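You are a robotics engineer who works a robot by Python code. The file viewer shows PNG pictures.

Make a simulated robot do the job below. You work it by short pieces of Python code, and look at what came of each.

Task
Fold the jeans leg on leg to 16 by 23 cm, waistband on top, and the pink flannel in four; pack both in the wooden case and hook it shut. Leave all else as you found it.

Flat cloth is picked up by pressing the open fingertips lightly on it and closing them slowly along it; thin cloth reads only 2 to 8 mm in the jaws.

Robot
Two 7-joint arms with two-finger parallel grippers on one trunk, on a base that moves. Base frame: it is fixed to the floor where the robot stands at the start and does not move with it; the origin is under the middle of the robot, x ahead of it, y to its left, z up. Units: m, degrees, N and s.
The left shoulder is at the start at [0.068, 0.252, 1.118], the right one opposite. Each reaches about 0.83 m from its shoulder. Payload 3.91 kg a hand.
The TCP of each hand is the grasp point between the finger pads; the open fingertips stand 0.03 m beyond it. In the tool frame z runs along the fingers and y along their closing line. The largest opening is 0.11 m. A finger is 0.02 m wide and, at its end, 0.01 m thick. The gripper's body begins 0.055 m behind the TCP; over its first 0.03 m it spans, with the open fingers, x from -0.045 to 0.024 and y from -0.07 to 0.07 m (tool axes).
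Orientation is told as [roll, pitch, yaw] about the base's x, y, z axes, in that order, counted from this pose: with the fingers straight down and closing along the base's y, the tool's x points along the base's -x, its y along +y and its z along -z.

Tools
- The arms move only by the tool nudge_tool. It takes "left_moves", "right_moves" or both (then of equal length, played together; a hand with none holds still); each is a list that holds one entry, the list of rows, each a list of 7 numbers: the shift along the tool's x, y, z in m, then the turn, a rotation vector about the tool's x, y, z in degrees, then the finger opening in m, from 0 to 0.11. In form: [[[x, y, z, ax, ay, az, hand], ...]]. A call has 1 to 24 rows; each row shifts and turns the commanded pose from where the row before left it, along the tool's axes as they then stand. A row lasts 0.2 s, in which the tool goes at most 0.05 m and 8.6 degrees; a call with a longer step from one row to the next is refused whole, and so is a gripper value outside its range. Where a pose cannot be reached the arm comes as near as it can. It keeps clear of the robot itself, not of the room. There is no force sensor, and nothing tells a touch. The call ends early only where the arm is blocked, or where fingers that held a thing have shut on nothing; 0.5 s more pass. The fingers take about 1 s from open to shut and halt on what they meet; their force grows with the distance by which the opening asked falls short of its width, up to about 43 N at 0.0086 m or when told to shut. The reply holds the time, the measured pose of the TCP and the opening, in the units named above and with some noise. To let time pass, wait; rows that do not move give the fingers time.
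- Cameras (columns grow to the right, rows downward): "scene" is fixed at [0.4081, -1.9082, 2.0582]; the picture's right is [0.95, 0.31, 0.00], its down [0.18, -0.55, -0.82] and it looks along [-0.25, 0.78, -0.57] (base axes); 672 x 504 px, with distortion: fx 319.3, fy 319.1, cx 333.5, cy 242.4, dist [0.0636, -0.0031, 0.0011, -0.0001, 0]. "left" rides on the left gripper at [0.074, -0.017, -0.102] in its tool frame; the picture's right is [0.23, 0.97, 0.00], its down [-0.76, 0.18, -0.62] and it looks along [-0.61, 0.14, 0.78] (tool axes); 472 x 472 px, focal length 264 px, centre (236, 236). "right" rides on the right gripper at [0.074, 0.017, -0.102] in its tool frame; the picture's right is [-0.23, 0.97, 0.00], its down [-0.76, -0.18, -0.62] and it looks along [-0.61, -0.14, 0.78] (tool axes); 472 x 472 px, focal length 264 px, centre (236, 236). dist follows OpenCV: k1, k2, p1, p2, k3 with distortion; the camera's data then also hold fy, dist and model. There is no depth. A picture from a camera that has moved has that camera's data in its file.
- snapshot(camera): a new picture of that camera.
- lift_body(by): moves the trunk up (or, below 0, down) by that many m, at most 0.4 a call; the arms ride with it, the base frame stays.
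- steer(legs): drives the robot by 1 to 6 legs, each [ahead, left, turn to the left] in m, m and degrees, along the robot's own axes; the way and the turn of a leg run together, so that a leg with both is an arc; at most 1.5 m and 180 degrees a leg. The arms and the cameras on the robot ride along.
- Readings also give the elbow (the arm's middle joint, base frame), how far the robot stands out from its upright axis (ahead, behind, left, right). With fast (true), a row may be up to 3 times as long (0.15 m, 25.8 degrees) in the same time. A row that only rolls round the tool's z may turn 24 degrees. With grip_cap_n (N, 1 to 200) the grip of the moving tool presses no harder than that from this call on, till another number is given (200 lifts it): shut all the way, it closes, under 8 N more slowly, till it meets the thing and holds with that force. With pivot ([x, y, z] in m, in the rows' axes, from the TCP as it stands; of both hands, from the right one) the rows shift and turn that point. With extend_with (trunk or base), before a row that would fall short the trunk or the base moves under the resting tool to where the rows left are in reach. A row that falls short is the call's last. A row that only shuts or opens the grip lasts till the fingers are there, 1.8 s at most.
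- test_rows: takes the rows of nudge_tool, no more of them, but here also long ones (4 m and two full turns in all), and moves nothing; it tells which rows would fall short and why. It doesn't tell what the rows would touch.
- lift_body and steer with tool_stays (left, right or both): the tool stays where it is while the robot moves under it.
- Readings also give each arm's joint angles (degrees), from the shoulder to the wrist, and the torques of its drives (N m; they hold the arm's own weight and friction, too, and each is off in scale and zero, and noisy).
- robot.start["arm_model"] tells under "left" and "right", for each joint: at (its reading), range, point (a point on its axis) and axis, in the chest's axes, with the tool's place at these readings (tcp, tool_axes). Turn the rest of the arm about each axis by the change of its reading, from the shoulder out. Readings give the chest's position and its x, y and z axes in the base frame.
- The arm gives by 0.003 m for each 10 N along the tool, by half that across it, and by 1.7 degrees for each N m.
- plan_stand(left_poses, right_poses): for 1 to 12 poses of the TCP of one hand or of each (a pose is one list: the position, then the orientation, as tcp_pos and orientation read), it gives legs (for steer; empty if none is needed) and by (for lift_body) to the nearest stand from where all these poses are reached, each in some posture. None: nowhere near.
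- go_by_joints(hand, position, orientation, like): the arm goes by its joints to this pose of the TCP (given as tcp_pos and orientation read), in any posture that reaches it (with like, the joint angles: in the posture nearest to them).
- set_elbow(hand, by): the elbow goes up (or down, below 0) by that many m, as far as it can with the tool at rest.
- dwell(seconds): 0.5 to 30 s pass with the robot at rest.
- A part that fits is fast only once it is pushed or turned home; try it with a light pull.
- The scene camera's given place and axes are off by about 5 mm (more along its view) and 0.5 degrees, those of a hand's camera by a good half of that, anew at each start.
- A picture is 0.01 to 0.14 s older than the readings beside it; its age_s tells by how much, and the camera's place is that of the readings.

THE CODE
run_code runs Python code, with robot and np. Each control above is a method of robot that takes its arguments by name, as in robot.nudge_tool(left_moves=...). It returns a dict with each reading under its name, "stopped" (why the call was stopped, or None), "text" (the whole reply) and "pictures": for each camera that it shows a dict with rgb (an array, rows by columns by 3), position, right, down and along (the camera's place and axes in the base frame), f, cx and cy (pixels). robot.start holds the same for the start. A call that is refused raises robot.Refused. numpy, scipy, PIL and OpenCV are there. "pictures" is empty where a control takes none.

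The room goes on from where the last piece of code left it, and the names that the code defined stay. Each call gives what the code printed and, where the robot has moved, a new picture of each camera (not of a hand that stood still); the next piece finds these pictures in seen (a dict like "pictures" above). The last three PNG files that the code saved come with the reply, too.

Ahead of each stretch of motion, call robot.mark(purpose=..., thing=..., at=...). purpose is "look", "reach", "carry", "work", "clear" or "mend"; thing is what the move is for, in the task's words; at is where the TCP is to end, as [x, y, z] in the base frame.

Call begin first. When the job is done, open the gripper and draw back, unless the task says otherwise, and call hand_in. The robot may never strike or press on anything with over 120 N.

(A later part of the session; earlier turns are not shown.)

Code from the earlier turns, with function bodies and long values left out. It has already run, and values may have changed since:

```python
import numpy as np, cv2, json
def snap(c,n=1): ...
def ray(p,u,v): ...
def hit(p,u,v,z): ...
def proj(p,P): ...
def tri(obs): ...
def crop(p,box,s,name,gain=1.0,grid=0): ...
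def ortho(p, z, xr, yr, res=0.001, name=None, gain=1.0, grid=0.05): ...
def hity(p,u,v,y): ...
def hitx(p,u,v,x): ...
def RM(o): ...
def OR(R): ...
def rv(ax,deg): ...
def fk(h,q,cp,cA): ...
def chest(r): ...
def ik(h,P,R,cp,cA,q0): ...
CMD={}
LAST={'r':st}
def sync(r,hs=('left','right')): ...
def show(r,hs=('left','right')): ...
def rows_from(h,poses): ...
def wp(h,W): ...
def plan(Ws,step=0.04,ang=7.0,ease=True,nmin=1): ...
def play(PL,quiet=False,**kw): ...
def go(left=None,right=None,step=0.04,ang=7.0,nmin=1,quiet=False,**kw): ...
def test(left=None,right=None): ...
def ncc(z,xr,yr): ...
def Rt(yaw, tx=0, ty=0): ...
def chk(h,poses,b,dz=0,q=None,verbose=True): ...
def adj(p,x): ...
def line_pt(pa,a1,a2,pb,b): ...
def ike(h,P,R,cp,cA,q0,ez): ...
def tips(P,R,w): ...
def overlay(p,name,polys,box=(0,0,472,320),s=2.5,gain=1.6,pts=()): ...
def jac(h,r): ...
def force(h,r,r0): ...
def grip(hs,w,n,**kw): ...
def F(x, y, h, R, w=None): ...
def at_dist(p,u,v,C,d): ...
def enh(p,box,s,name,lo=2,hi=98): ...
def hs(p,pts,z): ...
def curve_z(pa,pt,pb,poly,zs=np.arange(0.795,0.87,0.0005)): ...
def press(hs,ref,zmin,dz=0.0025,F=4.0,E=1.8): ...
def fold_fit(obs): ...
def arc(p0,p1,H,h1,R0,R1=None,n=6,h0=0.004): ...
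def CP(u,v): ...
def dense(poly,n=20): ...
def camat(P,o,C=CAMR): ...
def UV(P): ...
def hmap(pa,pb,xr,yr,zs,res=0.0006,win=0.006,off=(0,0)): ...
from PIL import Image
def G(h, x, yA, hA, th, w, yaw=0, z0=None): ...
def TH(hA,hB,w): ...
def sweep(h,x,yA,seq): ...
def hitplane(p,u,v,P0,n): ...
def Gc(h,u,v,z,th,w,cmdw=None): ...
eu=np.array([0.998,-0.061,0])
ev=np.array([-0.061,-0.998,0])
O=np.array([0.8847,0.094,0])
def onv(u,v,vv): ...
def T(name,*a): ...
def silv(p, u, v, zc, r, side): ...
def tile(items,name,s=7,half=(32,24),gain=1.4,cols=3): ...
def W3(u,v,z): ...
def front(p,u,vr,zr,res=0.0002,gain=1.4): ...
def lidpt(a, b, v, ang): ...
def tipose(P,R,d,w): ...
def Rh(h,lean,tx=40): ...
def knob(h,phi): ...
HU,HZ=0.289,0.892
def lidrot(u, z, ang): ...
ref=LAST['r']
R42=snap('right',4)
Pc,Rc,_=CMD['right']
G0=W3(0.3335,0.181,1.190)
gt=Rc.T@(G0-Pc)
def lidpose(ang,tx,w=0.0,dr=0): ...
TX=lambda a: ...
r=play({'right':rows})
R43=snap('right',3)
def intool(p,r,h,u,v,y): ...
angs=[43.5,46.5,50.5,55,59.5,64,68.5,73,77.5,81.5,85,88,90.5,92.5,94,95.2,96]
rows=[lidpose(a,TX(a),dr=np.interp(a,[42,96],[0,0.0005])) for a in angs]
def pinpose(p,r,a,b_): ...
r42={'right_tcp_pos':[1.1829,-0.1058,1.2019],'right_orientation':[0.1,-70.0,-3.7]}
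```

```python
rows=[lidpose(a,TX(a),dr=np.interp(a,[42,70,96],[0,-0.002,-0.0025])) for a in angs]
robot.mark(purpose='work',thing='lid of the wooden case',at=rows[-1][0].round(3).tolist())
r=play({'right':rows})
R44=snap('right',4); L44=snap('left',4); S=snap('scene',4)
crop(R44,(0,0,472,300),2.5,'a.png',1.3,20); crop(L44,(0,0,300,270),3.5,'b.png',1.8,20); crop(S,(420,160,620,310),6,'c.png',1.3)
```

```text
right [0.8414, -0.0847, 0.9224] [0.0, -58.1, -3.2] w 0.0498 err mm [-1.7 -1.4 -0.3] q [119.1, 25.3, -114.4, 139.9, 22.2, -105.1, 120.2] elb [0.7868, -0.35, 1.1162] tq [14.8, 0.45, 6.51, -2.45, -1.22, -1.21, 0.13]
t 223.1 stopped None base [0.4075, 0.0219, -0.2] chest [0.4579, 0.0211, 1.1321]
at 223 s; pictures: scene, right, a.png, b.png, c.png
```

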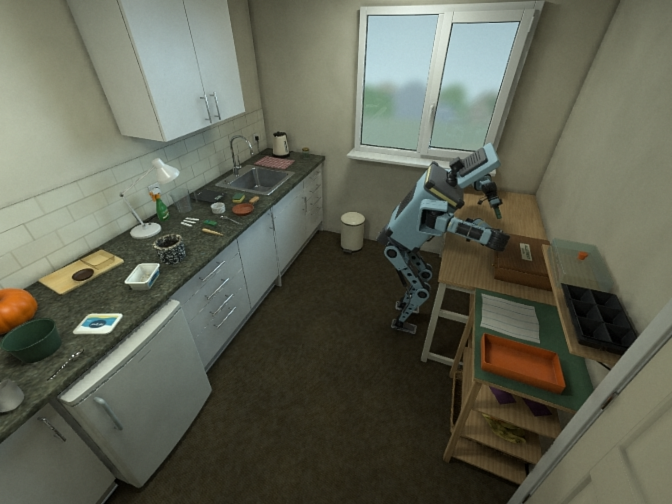

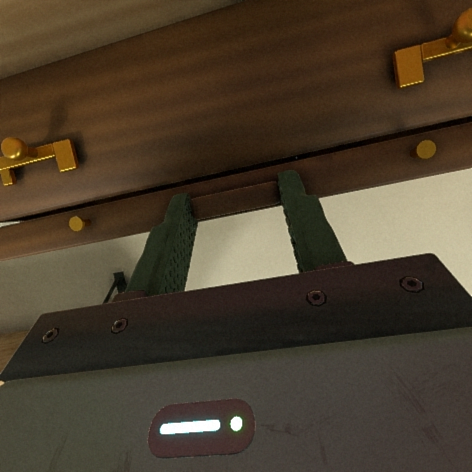

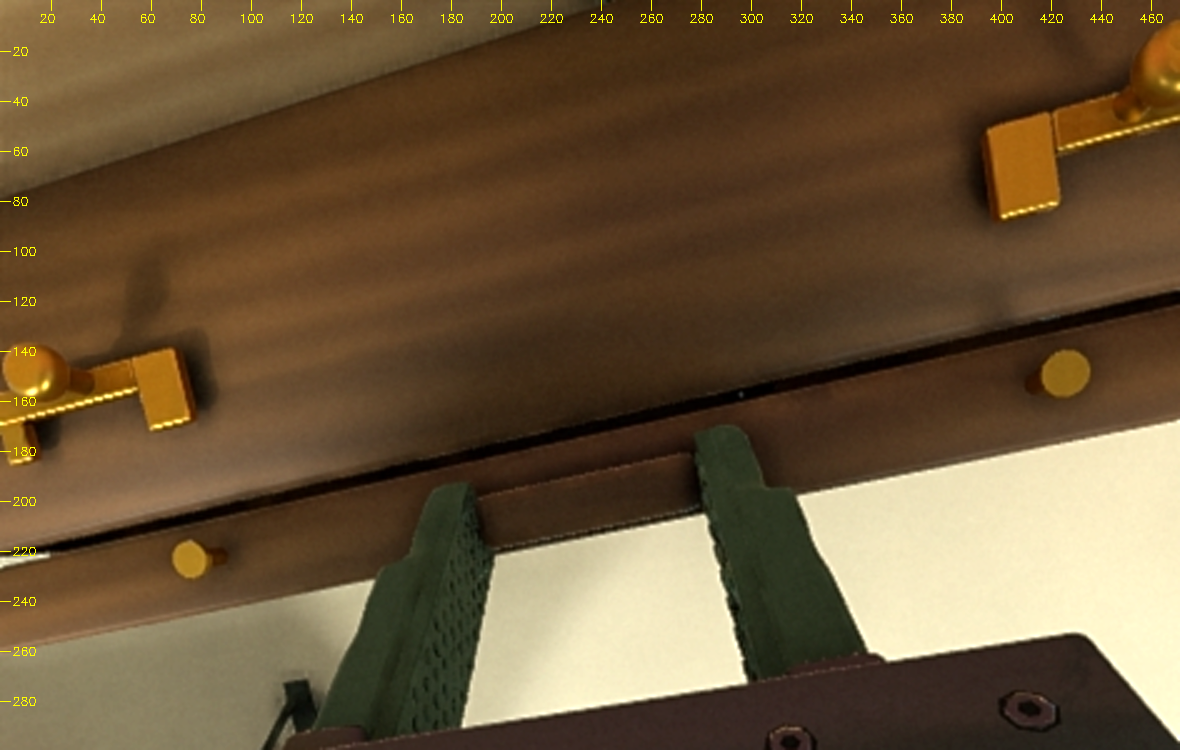

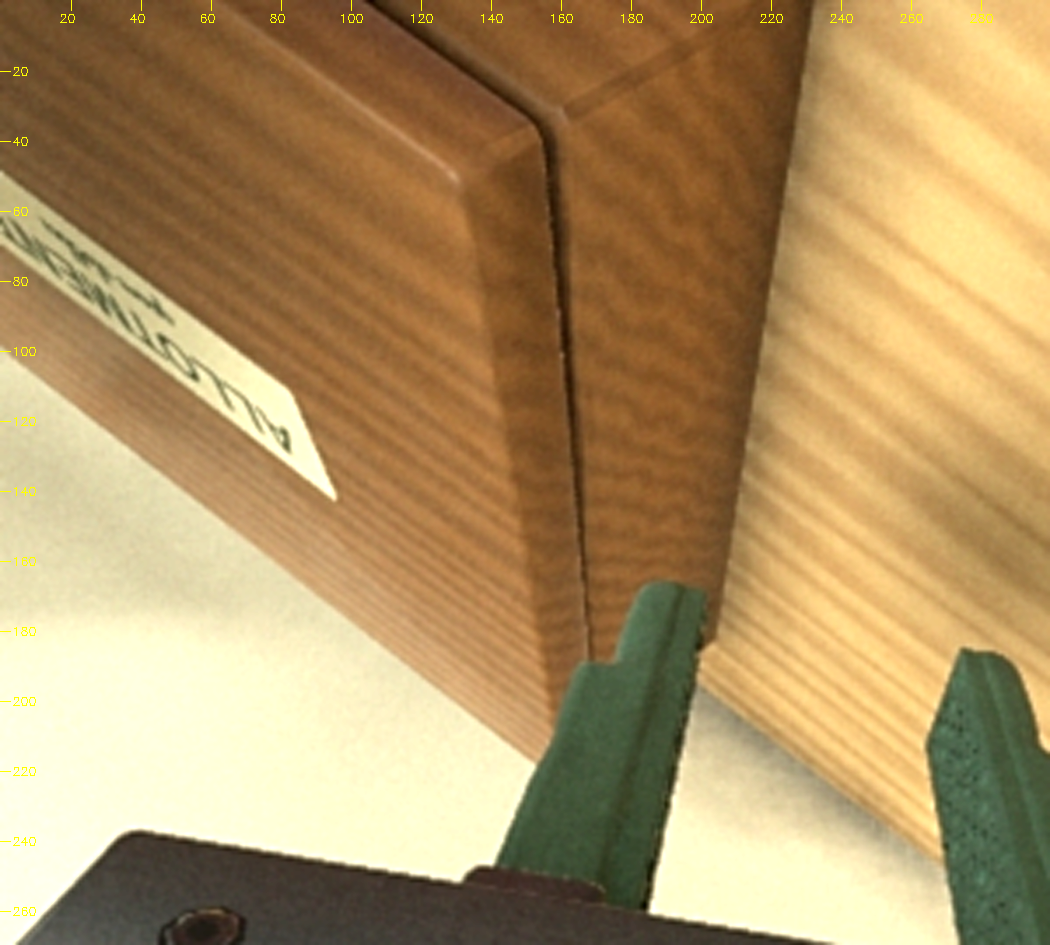

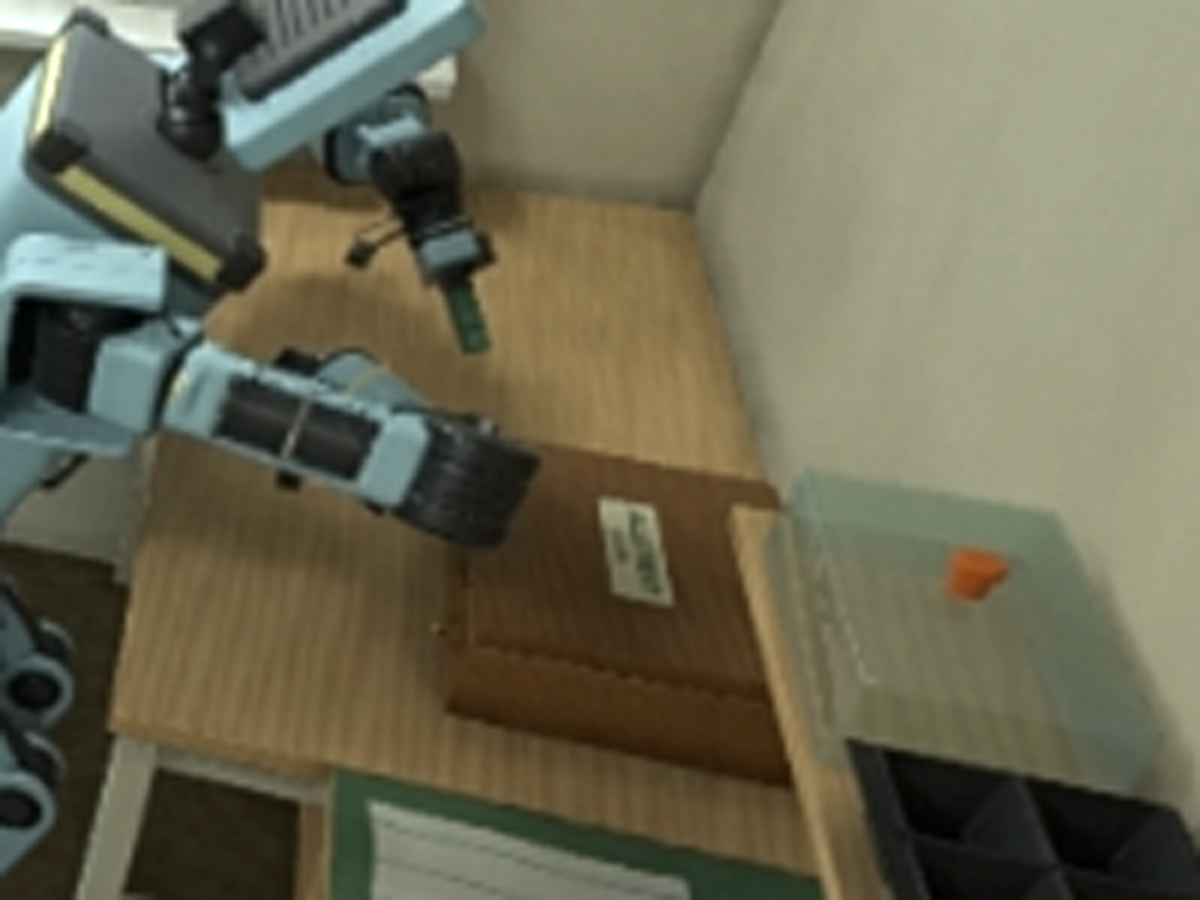

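```python
r44=r
g=lidpose(96.75,58,dr=-0.0012)
robot.mark(purpose='work',thing='lid of the wooden case',at=g[0].round(3).tolist())
r=play({'right':[lidpose(96.4,58,dr=-0.0018),g]}); r45=r
R45=snap('right',3)
robot.mark(purpose='clear',thing='lid of the wooden case',at=g[0].round(3).tolist())
r=play({'right':[(g[0],g[1],0.064)]},grip_cap_n=200)
R46=snap('right',5); L46=snap('left',4)
ims=[front(p,0.0,(0.04,0.33),(0.835,0.92),0.00025,1.6) for p in(R44,R45,R46)]
Image.fromarray(np.vstack(ims)).save('a.png'); crop(L46,(0,0,300,270),3.5,'b.png',1.8,20)
```

```text
right [0.8411, -0.0848, 0.9193] [-0.1, -58.3, -3.2] w 0.0498 err mm [-0.6 -1.6  0.5] q [118.5, 25.0, -114.8, 139.6, 21.4, -105.4, 120.4] elb [0.7869, -0.3488, 1.1129] tq [13.24, -1.19, 6.02, -1.37, -0.64, -0.79, 0.17]
t 223.8 stopped None base [0.4076, 0.0219, -0.2] chest [0.458, 0.0209, 1.1322]
right [0.8416, -0.0848, 0.9184] [-0.4, -57.8, -3.2] w 0.0639 err mm [-0.1 -1.6 -0.4] q [118.5, 25.1, -114.5, 139.4, 22.1, -105.3, 120.3] elb [0.7869, -0.3488, 1.1129] tq [14.4, -1.09, 6.9, -1.34, -1.0, -0.92, 0.11]
t 224.3 stopped None base [0.4076, 0.0219, -0.2] chest [0.4581, 0.0211, 1.1321]
at 224 s; pictures: scene, right, a.png, b.png
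```

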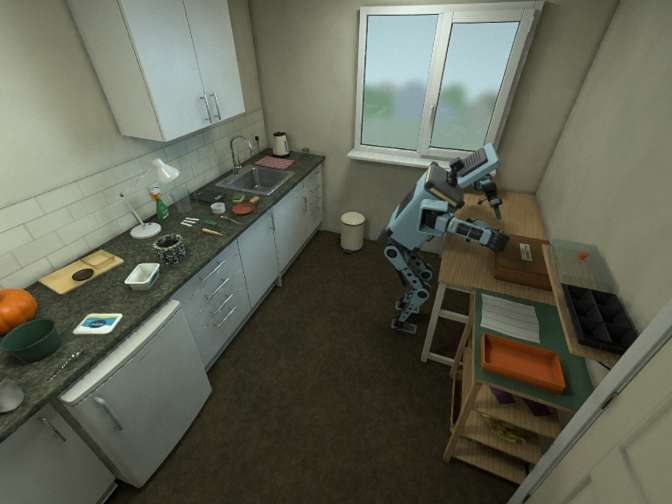

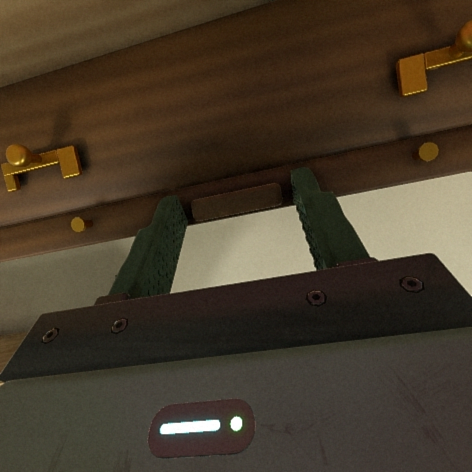

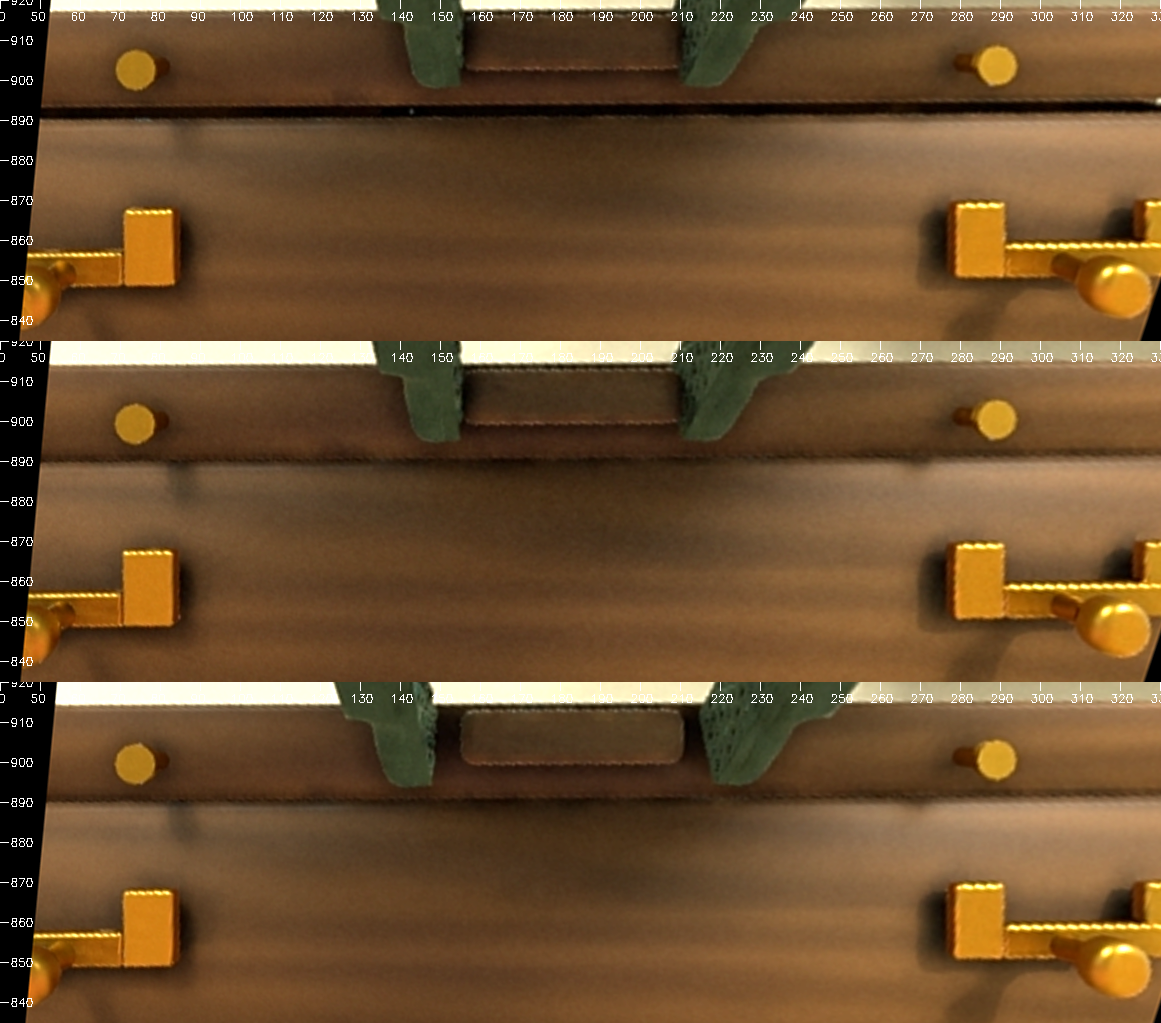

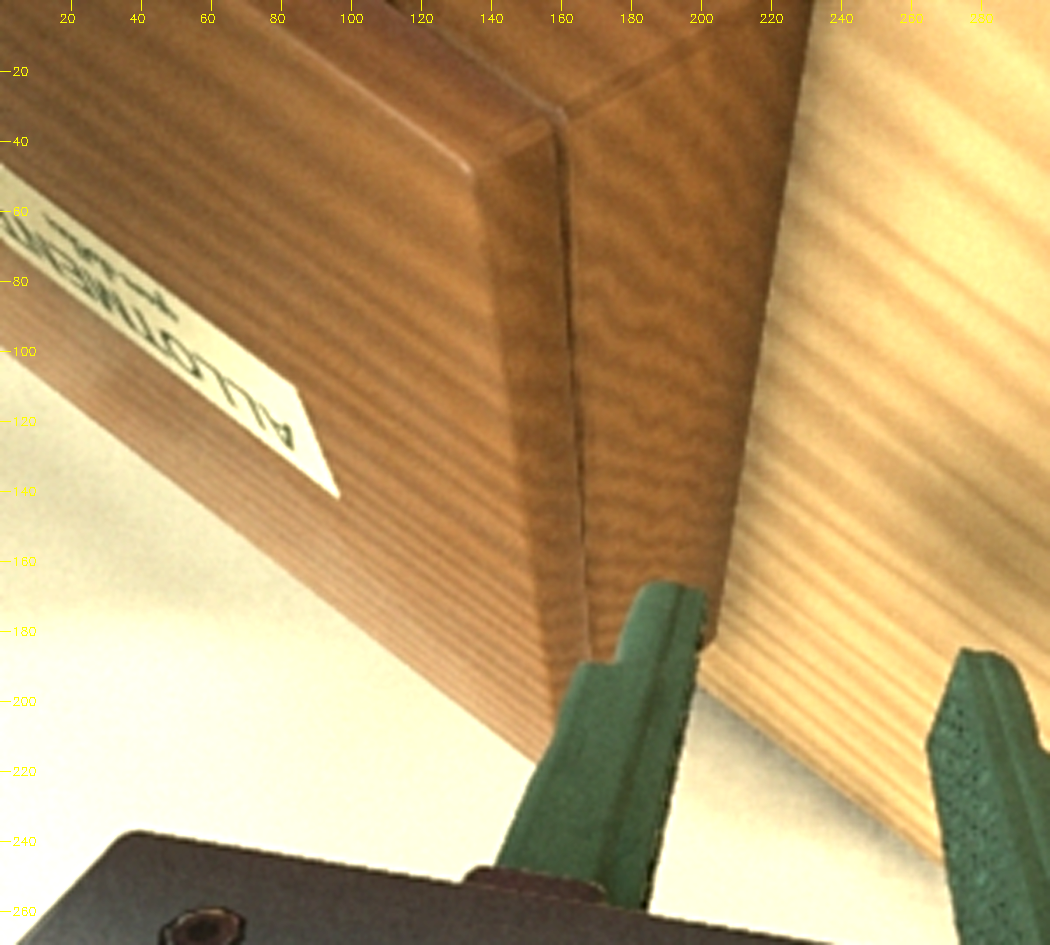

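```python
ims=[front(R46,-0.005,vr,(0.835,0.915),0.000125,1.5) for vr in((0.04,0.10),(0.265,0.335))]
Image.fromarray(np.hstack(ims)).save('a.png')
def knob(h,phi,pv=None,pz=None,ku=-0.020):
    s=1 if h=='right' else -1; pv=pv or (0.2815 if h=='right' else 0.080); pz=pz or (0.863 if h=='right' else 0.861)
    a,bb=0.0205,-0.008; c,sn=np.cos(np.radians(phi)),np.sin(np.radians(phi))
    return W3(ku,pv+s*(a*c-bb*sn),pz+a*sn+bb*c)
for bb in[(0.30,0.02),(0.28,-0.03),(0.25,-0.03)]:
  for tx in(40,):
    for h in('right','left'):
        print(h,bb,tx); chk(h,[tipose(knob(h,p),Rh(h,52-p,tx),0.005,0)[:2] for p in(0,30,60,90)],bb,q=np.array([110,60,-100,120,30,-45,110.]))
```

```text
right (0.3, 0.02) 40
right [ 0.83 -0.22  0.87] e0.0 [ 97.  70. -95. 118.  23. -14. 115.] [ 0.5  -0.54  1.06]
right [ 0.83 -0.21  0.88] e0.0 [ 112.   63. -102.  125.   38.  -49.   94.] [ 0.55 -0.51  1.09]
right [ 0.83 -0.2   0.9 ] e0.0 [ 120.   47. -108.  124.   41.  -80.   88.] [ 0.62 -0.46  1.12]
right [ 0.83 -0.18  0.9 ] e0.0 [ 123.   28. -115.  116.   44. -103.   81.] [ 0.68 -0.37  1.13]
left (0.3, 0.02) 40
left [0.85 0.05 0.86] e0.0 [ 95.  39. -91. 112.  18. -33. 121.] [0.62 0.46 1.01]
left [0.85 0.05 0.88] e0.0 [110.  29. -99. 112.  36. -61. 105.] [0.67 0.41 1.07]
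left [0.84 0.03 0.89] e0.0 [ 119.   13. -105.  104.   47.  -84.   93.] [0.7  0.32 1.12]
left [0.84 0.01 0.9 ] e0.0 [ 122.   -5. -113.   89.   53. -101.   79.] [0.7  0.22 1.13]
right (0.28, -0.03) 40
right [ 0.83 -0.22  0.87] e0.0 [ 95.  62. -92. 116.  21. -21. 119.] [ 0.52 -0.56  1.05]
right [ 0.83 -0.21  0.88] e0.0 [ 111.   53. -100.  121.   37.  -53.   99.] [ 0.57 -0.53  1.09]
right [ 0.83 -0.2   0.9 ] e0.0 [ 120.   37. -107.  117.   43.  -81.   90.] [ 0.63 -0.46  1.12]
right [ 0.83 -0.18  0.9 ] e0.0 [ 123.   19. -114.  107.   47. -102.   81.] [ 0.67 -0.36  1.14]
left (0.28, -0.03) 40
left [0.85 0.05 0.86] e0.0 [ 97.  45. -93. 110.  24. -25. 116.] [0.59 0.44 1.03]
left [0.85 0.05 0.88] e0.0 [ 113.   36. -102.  112.   38.  -54.  101.] [0.64 0.39 1.09]
left [0.84 0.03 0.89] e0.0 [ 122.   20. -108.  106.   47.  -78.   91.] [0.67 0.31 1.13]
left [0.84 0.01 0.9 ] e0.0 [ 125.    2. -116.   94.   52.  -97.   79.] [0.68 0.21 1.14]
right (0.25, -0.03) 40
right [ 0.83 -0.22  0.87] e0.0 [ 99.  58. -94. 110.  27. -18. 115.] [ 0.51 -0.55  1.05]
right [ 0.83 -0.21  0.88] e0.0 [ 114.   50. -103.  114.   40.  -49.   97.] [ 0.55 -0.52  1.1 ]
right [ 0.83 -0.2   0.9 ] e0.0 [ 123.   35. -110.  111.   45.  -76.   88.] [ 0.61 -0.45  1.13]
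right [ 0.83 -0.18  0.9 ] e0.0 [ 126.   17. -117.  101.   49.  -96.   79.] [ 0.65 -0.35  1.15]
left (0.25, -0.03) 40
left [0.85 0.05 0.86] e0.0 [100.  43. -95. 103.  29. -21. 113.] [0.57 0.43 1.03]
left [0.85 0.05 0.88] e0.0 [ 116.   34. -105.  106.   42.  -49.   99.] [0.61 0.38 1.1 ]
left [0.84 0.03 0.89] e0.0 [ 124.   18. -111.  100.   49.  -73.   88.] [0.64 0.3  1.14]
left [0.84 0.01 0.9 ] e0.0 [ 126.    0. -119.   88.   54.  -91.   76.] [0.65 0.2  1.15]
at 224 s; pictures: a.png
```

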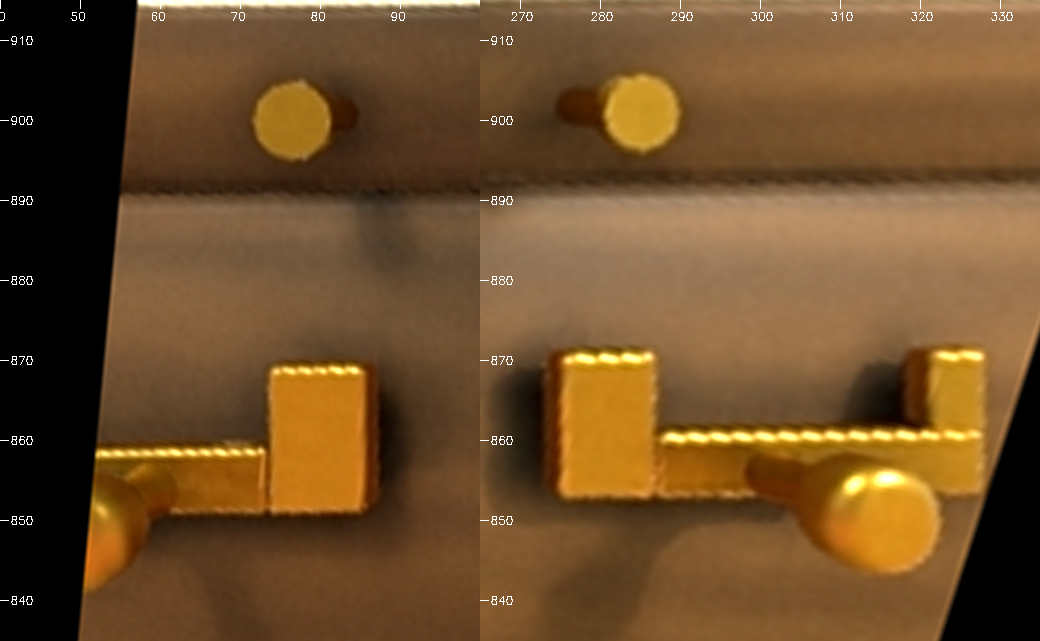

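```python
KR0=knob('right',0,0.281,0.864); KL0=knob('left',0,0.080,0.862)
pr=tipose(KR0,Rh('right',52),-0.028,0.036); pl=tipose(KL0,Rh('left',52),-0.028,0.036)
robot.mark(purpose='reach',thing='hooks of the wooden case',at=pr[0].round(3).tolist())
r=robot.steer(legs=[[-0.115,0,0]]); sync(r); CMD['right'][2]=0.064; show(r)
print(pr[0],pl[0])
mr=((0.76,-0.19,0.915),Rh('right',30,48),0.045); ml=((0.80,0.13,0.92),Rh('left',44,37),0.036)
test(left=[ml,pl],right=[mr,pr])
R47=snap('right',4)
```

```text
left [0.763, 0.2198, 0.9754] [-33.6, -25.6, 12.4] w 0.0399 err mm [0. 0. 0.] q [117.9, 68.3, -90.9, 132.0, 72.8, -50.8, 74.6] elb [0.513, 0.5711, 1.1221] tq [8.06, 0.09, 5.95, 1.0, -0.28, 0.92, 0.3]
right [0.7249, -0.0835, 0.9191] [-0.4, -57.8, -3.4] w 0.0639 err mm [0. 0. 0.] q [118.4, 24.9, -114.3, 139.3, 22.3, -105.5, 120.3] elb [0.6711, -0.348, 1.1129] tq [14.25, -0.87, 6.49, -0.47, -0.96, -0.77, 0.1]
t 225.9 stopped None base [0.2913, 0.0203, -0.1] chest [0.3408, 0.0215, 1.1321]
[ 0.80699894 -0.23834748  0.8833542 ] [0.82603577 0.07306146 0.8813542 ]
every row is in reach
at 226 s; pictures: scene, right, left
```

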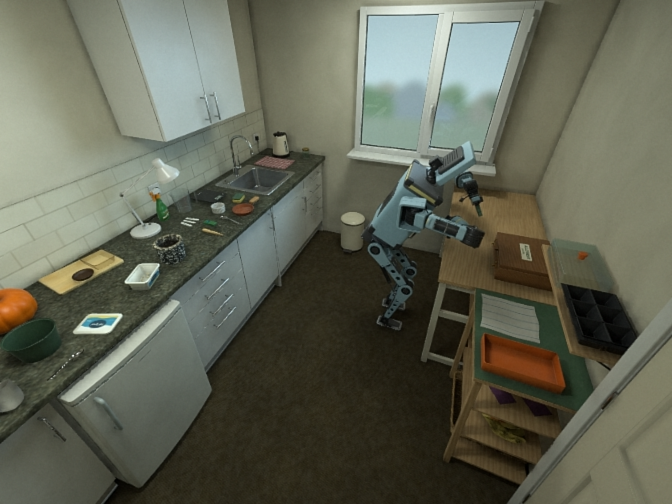

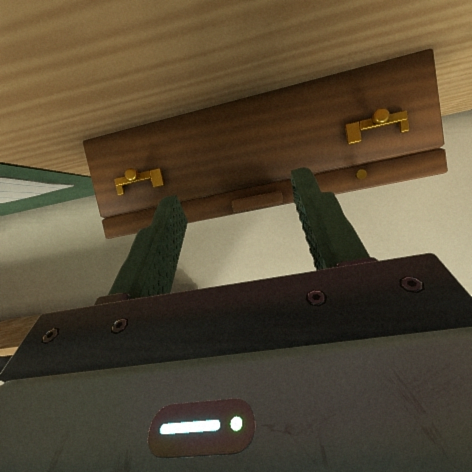

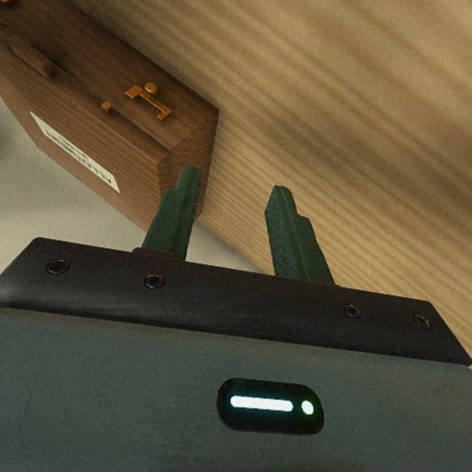

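```python
L47=snap('left',4)
r=go(left=[ml,pl],right=[mr,pr],step=0.03,ang=6.5)
R48=snap('right',5); L48=snap('left',5)
tile([(R47,KR0),(R48,KR0),(R46,KR0+[0,0.02,0.005]),(L47,KL0),(L48,KL0),(R47,KL0)],'a.png',s=6,half=(42,42))
```

```text
left [0.8269, 0.0735, 0.8813] [-59.0, -23.3, 29.8] w 0.0369 err mm [ 0.9  0.4 -0.1] q [88.7, 43.2, -82.8, 115.9, 24.4, -35.3, 111.2] elb [0.593, 0.479, 0.998] tq [10.11, 0.79, 6.27, 5.85, -0.42, 0.86, 0.31]
right [0.807, -0.2386, 0.8832] [59.2, -23.4, -37.0] w 0.0369 err mm [ 0.  -0.3 -0.2] q [111.5, 73.4, -111.3, 120.0, 16.4, -10.7, 125.0] elb [0.476, -0.5419, 1.0981] tq [11.9, 0.54, 7.48, -0.06, -0.32, 0.07, 0.02]
t 228.2 stopped None base [0.2909, 0.0203, -0.1] chest [0.3413, 0.0215, 1.1321]
at 228 s; pictures: scene, right, left, a.png
```

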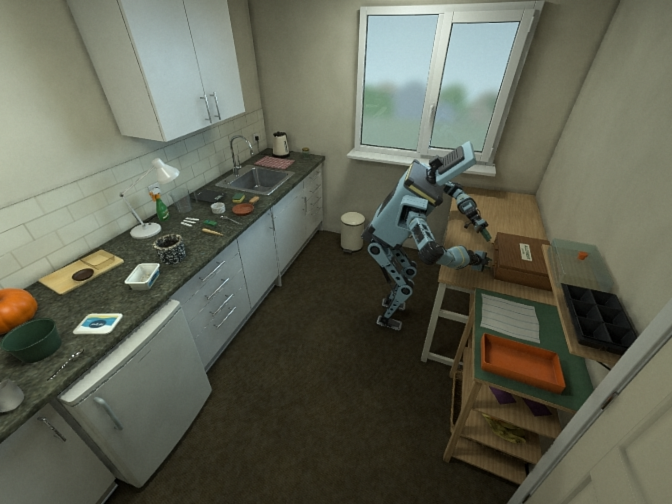

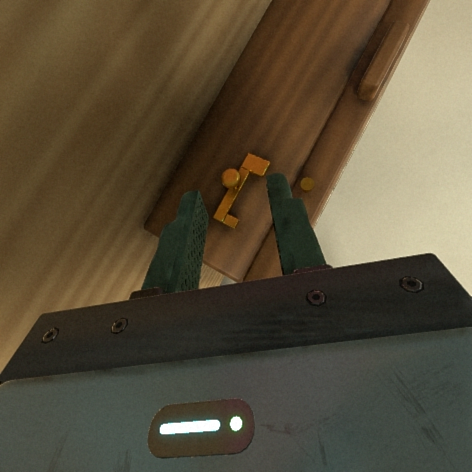

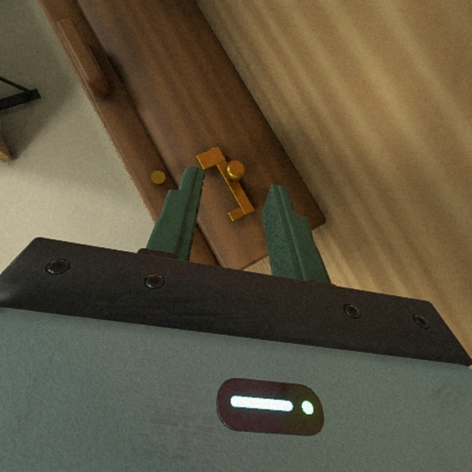

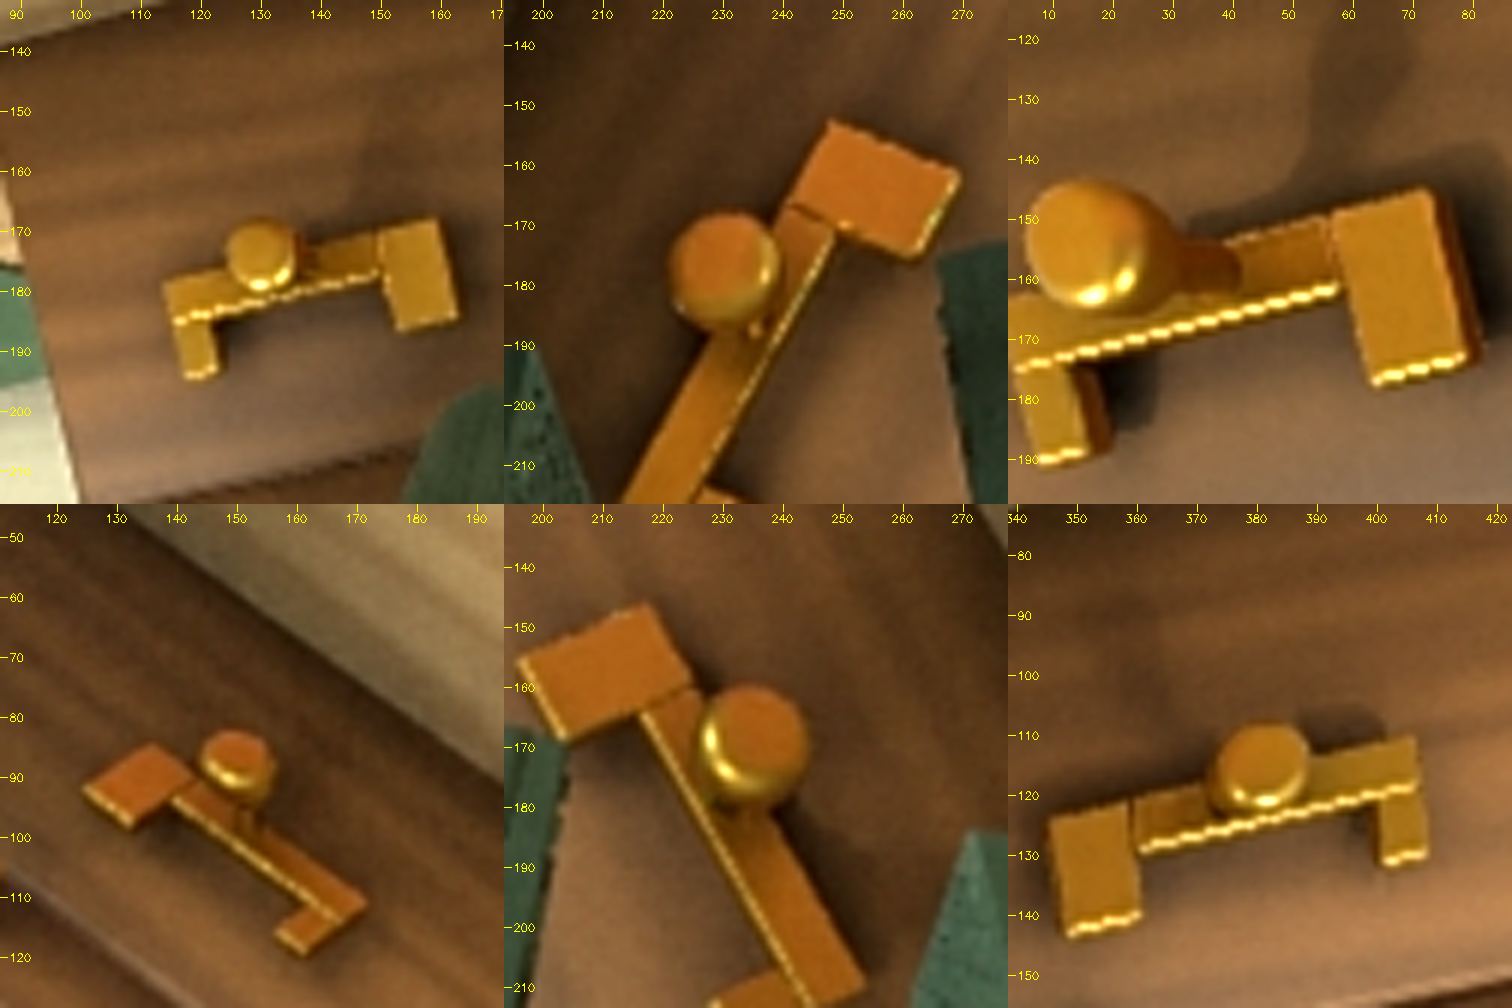

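```python
kR=T('knob R',(R48,230.5,178),(R47,130.7,174),(R46,18,154.5)); kL=T('knob L',(L48,235,170.5),(L47,150.3,88.3)); T('knob L+',(L48,235,170.5),(L47,150.3,88.3),(R47,380.5,116))
T('plate R inner low',(R48,248,152.3),(R47,159.5,167.8),(R46,72.5,144.7)); T('plate R inner top',(R48,269.6,161),(R47,163,184.7),(R46,78.7,173.8))
T('plate L inner low',(L48,217.3,146),(L47,136,84.3)); T('plate L inner top',(L48,195.5,155.3),(L47,124,92))
r=LAST['r']
for h,p,k,px in(('right',R48,kR,(230.5,178)),('left',L48,kL,(235,170.5))):
    P=np.array(r[h+'_tcp_pos']); Rm=RM(r[h+'_orientation'])
    for uu in(-0.018,-0.020,-0.022):
        X=hitplane(p,*px,O+eu*uu,eu); print(h,uu,np.r_[UV(X),X[2]].round(4),(Rm.T@(X-P)).round(4))
    overlay(p,'a.png' if h=='right' else 'b.png',tips(P,Rm,0.0369),(160,120,330,250),6,1.4,[k])
ims=[front(p,-0.005,vr,(0.835,0.915),0.000125,1.5) for p,vr in((L48,(0.025,0.10)),(R48,(0.265,0.335)))]
Image.fromarray(np.hstack(ims)).save('c.png')
```

```text
knob R uv [-0.015  0.303] z 0.854 [[2.8, 0.9], [-1.3, -1.3], [0.3, -0.9]]
knob L uv [-0.017  0.063] z 0.854 [[-1.7, -0.2], [1.0, -0.2]]
knob L+ uv [-0.02   0.061] z 0.855 [[-1.8, 1.2], [1.0, -0.9], [-0.6, 0.1]]
plate R inner low uv [-0.002  0.277] z 0.851 [[2.9, 1.0], [-1.3, -1.5], [0.3, -0.9]]
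plate R inner top uv [-0.003  0.276] z 0.869 [[3.3, 1.1], [-1.3, -1.5], [0.4, -1.3]]
plate L inner low uv [-0.002  0.089] z 0.850 [[-1.3, -0.3], [0.9, -0.0]]
plate L inner top uv [-0.001  0.09 ] z 0.868 [[-1.7, -0.5], [1.2, 0.1]]
right -0.018 [-0.018  0.304  0.853] [-0.0017 -0.004   0.0589]
right -0.02 [-0.02    0.305   0.8538] [-0.0008 -0.0038  0.0569]
right -0.022 [-0.022   0.306   0.8546] [ 0.0001 -0.0035  0.0549]
left -0.018 [-0.018   0.062   0.8532] [ 0.0005 -0.001   0.0606]
left -0.02 [-0.02   0.061  0.854] [ 0.0014 -0.0012  0.0586]
left -0.022 [-0.022   0.06    0.8548] [ 0.0023 -0.0014  0.0565]
at 228 s; pictures: a.png, b.png, c.png
```

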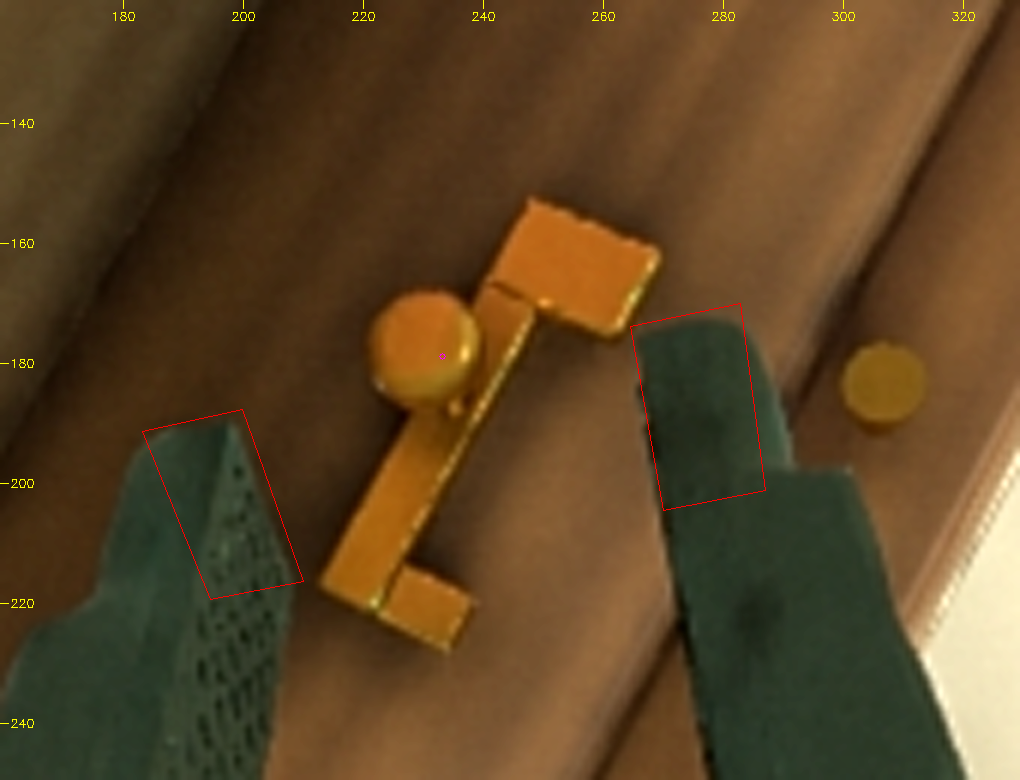

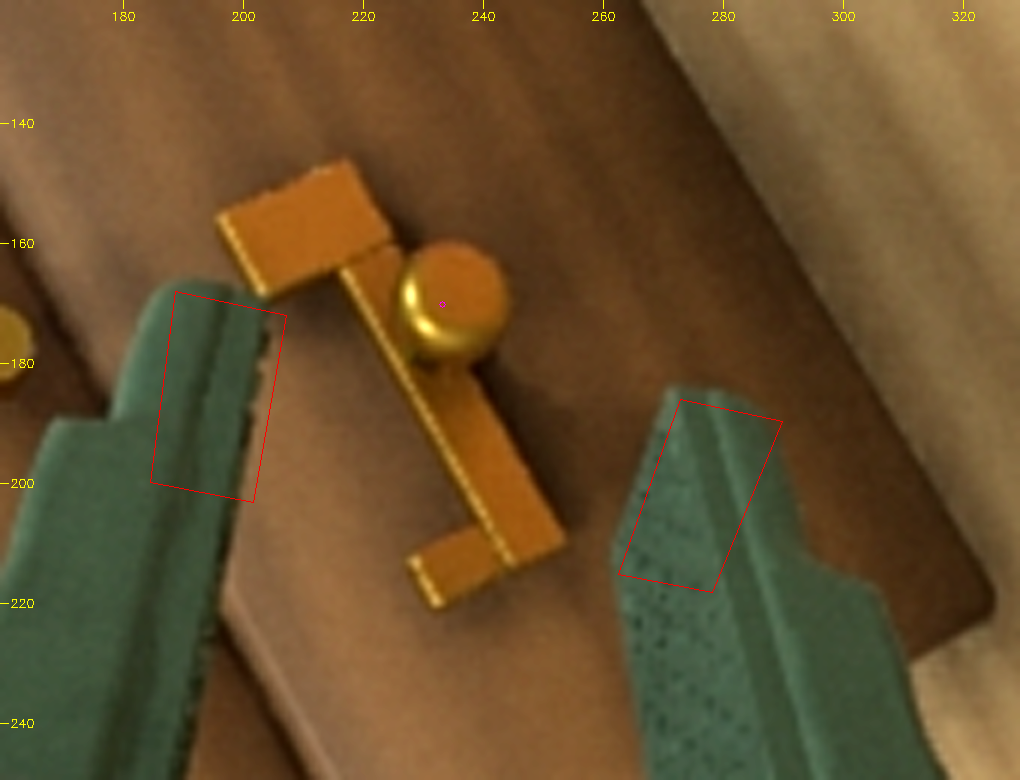

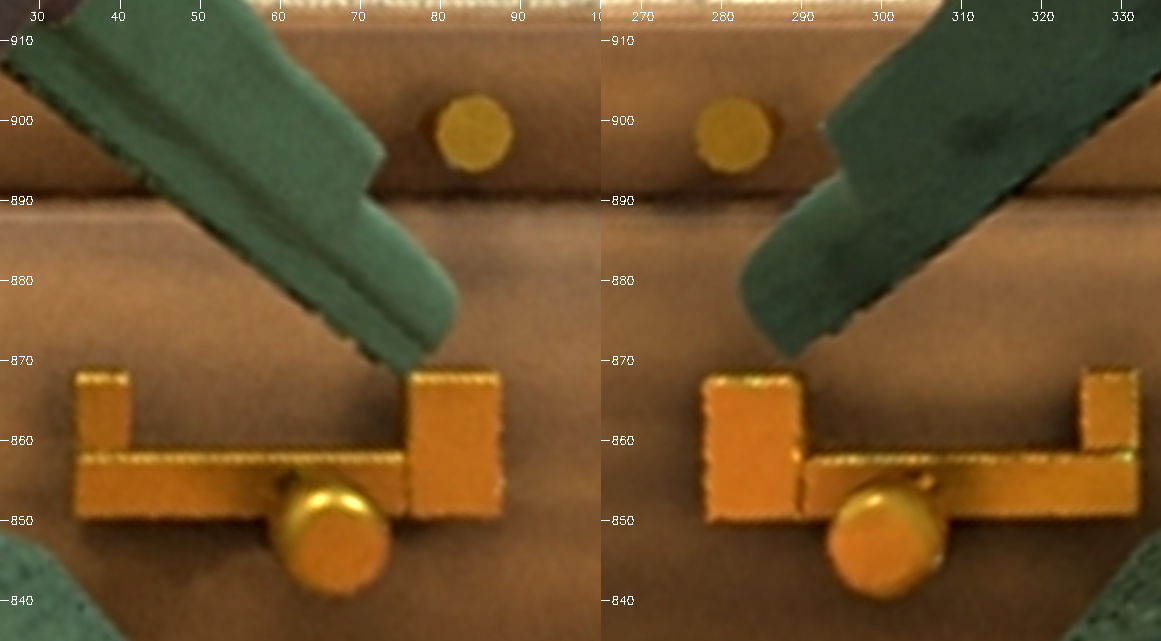

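```python
KR1=W3(-0.0185,0.3042,0.8533); KL1=W3(-0.0185,0.0618,0.8534)+Rh('left',52)[:,1]*0.0012
gr=tipose(KR1,Rh('right',52),0.006,0.024); gl=tipose(KL1,Rh('left',52),0.006,0.024)
robot.mark(purpose='reach',thing='hooks of the wooden case',at=gr[0].round(3).tolist())
r=go(left=[gl],right=[gr],step=0.012)
R49=snap('right',5); L49=snap('left',5)
for h,p,k in(('right',R49,KR1),('left',L49,KL1)):
    P=np.array(r[h+'_tcp_pos']); Rm=RM(r[h+'_orientation'])
    overlay(p,'a.png' if h=='right' else 'b.png',tips(P,Rm,0.024),(160,130,330,270),6,1.4,[k])
```

```text
left [0.8484, 0.0497, 0.8634] [-59.0, -23.3, 29.8] w 0.0249 err mm [ 0.4  0.1 -0.4] q [89.0, 37.6, -84.3, 108.6, 23.1, -33.3, 111.7] elb [0.6091, 0.452, 0.9887] tq [11.0, 0.65, 6.48, 5.95, -0.4, 1.03, 0.26]
right [0.8322, -0.2215, 0.8644] [59.1, -23.3, -36.9] w 0.0249 err mm [ 0.8  0.5 -0.2] q [105.5, 67.5, -106.2, 114.5, 13.1, -11.3, 128.1] elb [0.5049, -0.528, 1.0811] tq [12.41, 1.69, 7.99, -0.12, -0.41, 0.02, 0.07]
t 229.5 stopped None base [0.2909, 0.0203, -0.1] chest [0.3413, 0.0216, 1.132]
at 230 s; pictures: scene, right, left, a.png, b.png
```

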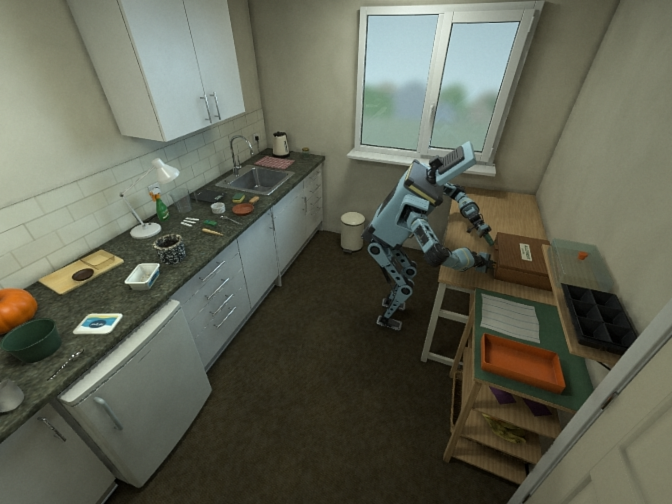

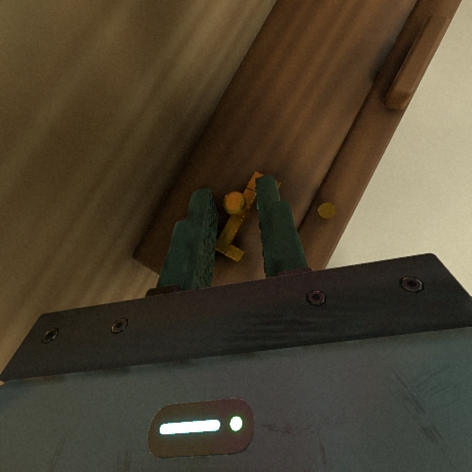

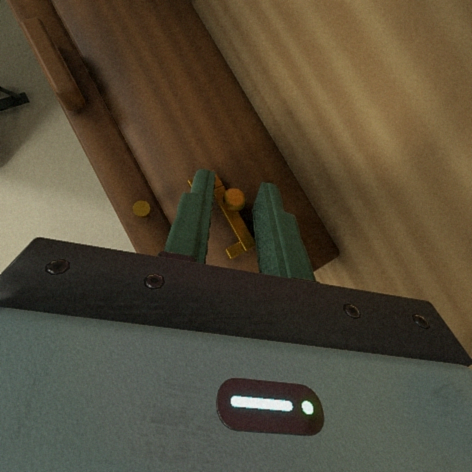

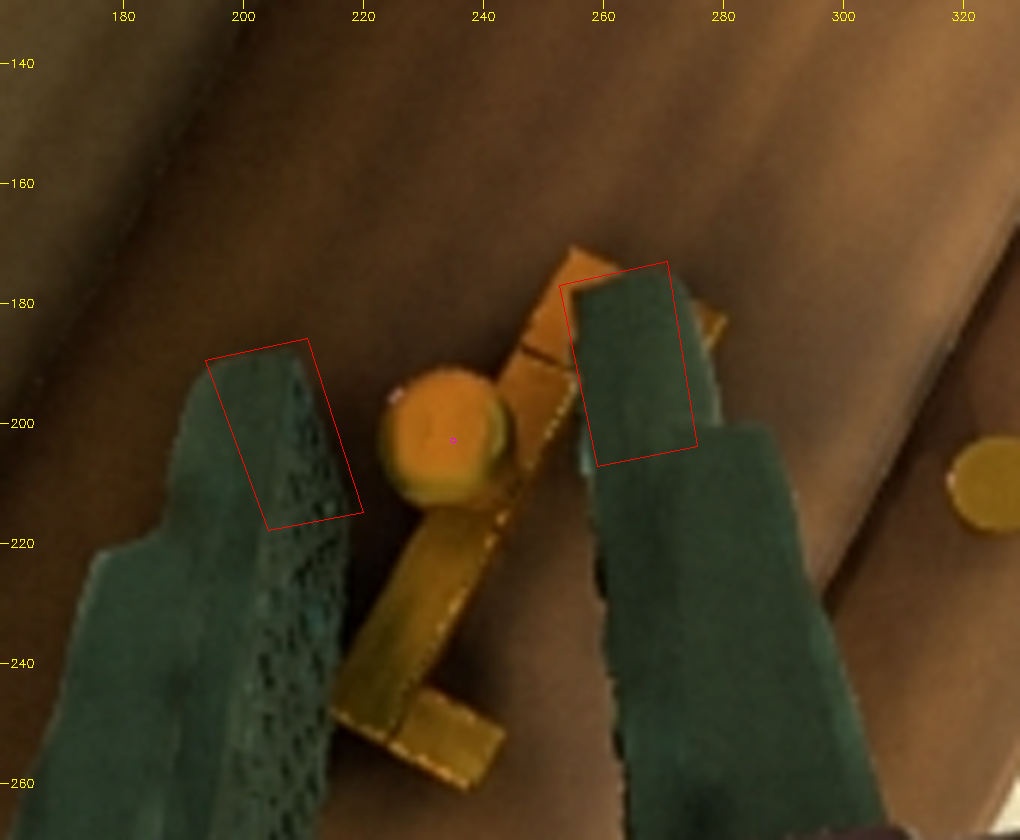

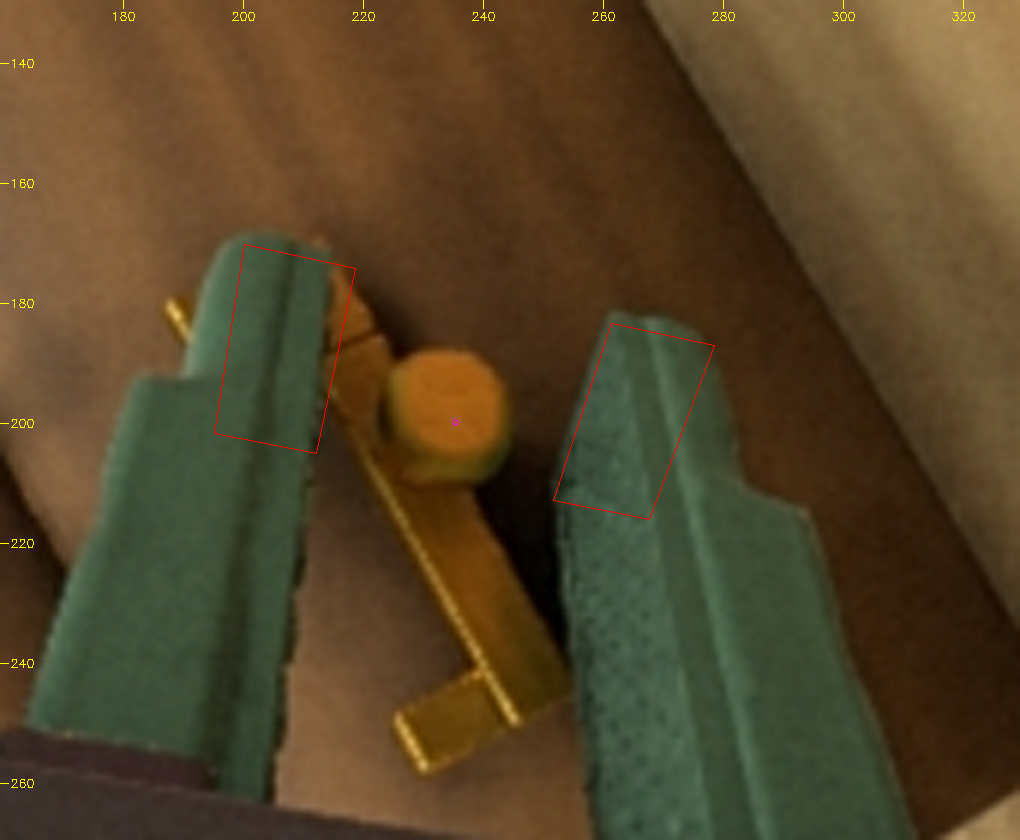

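```python
kR=T('knob R',(R48,230.5,178),(R49,233.8,202.4)); kL=T('knob L',(L48,235,170.5),(L49,234,199))
T('nose R',(R48,234,228.5),(R49,237.3,261.3)); T('plate R',(R48,248,152.3),(R49,255,170.5)); T('nose L',(L48,232.3,221),(L49,230.3,258.6)); T('pin R',(R48,306.8,183.3),(R49,326,210))
for h,k in(('right',kR),('left',kL)):
    P=np.array(r[h+'_tcp_pos']); Rm=RM(r[h+'_orientation']); print(h,(Rm.T@(k-P)).round(4))
r49=r
```

```text
knob R uv [-0.012  0.303] z 0.850 [[-0.2, 0.0], [0.3, -0.0]]
knob L uv [-0.013  0.063] z 0.851 [[0.1, 0.0], [-0.2, -0.0]]
nose R uv [0.001 0.332] z 0.867 [[-0.5, 0.0], [0.5, -0.0]]
plate R uv [-0.004  0.277] z 0.850 [[0.1, -0.0], [-0.1, 0.0]]
nose L uv [-0.005  0.034] z 0.868 [[-0.1, 0.0], [0.0, -0.0]]
pin R uv [-0.009  0.283] z 0.899 [[-0.0, 0.0], [0.1, -0.0]]
right [-0.0032 -0.0016  0.0296]
left [-0.0026 -0.0007  0.029 ]
at 230 s; pictures: none, as the robot has not moved
```

```python
PL={}
for h,dy in(('left',0.0),('right',-0.0007)):
    P,Rm,_=CMD[h]; P1=P+Rm@np.array([-0.0003,dy,0.0035])
    PL[h]=[(P+0.7*(P1-P),Rm,0.02),(P1,Rm,0.016),(P1,Rm,0.0)]
robot.mark(purpose='reach',thing='hooks of the wooden case',at=PL['right'][-1][0].round(3).tolist())
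r=play(PL,grip_cap_n=16); r50=r
R50=snap('right',5); L50=snap('left',5)
for h in PL: print(h,force(h,r,r49).round(1))
tile([(L50,CMD['left'][0]+0.02*CMD['left'][1][:,2]),(R50,CMD['right'][0]+0.02*CMD['right'][1][:,2])],'a.png',s=6,half=(60,60),cols=2,gain=1.8)
```

```text
left [0.8483, 0.0492, 0.8641] [-59.5, -23.7, 29.9] w 0.0129 err mm [-2.1  1.7  1.9] q [88.3, 37.5, -83.6, 108.4, 22.7, -33.1, 111.1] elb [0.608, 0.4508, 0.986] tq [10.88, -0.92, 5.32, 2.64, -0.13, 0.75, 0.35]
right [0.8334, -0.2206, 0.8636] [59.6, -23.5, -37.1] w 0.0135 err mm [-0.6  0.   1.1] q [103.8, 67.3, -104.5, 114.0, 12.4, -11.0, 128.2] elb [0.505, -0.5269, 1.077] tq [11.49, 0.54, 6.39, -0.26, -0.07, -0.22, 0.1]
t 233.2 stopped None base [0.2909, 0.0203, -0.1] chest [0.34, 0.0223, 1.1319]
left [-11.6   8.5   7.5]
right [-2.  -2.1  3.9]
at 233 s; pictures: scene, right, left, a.png
```

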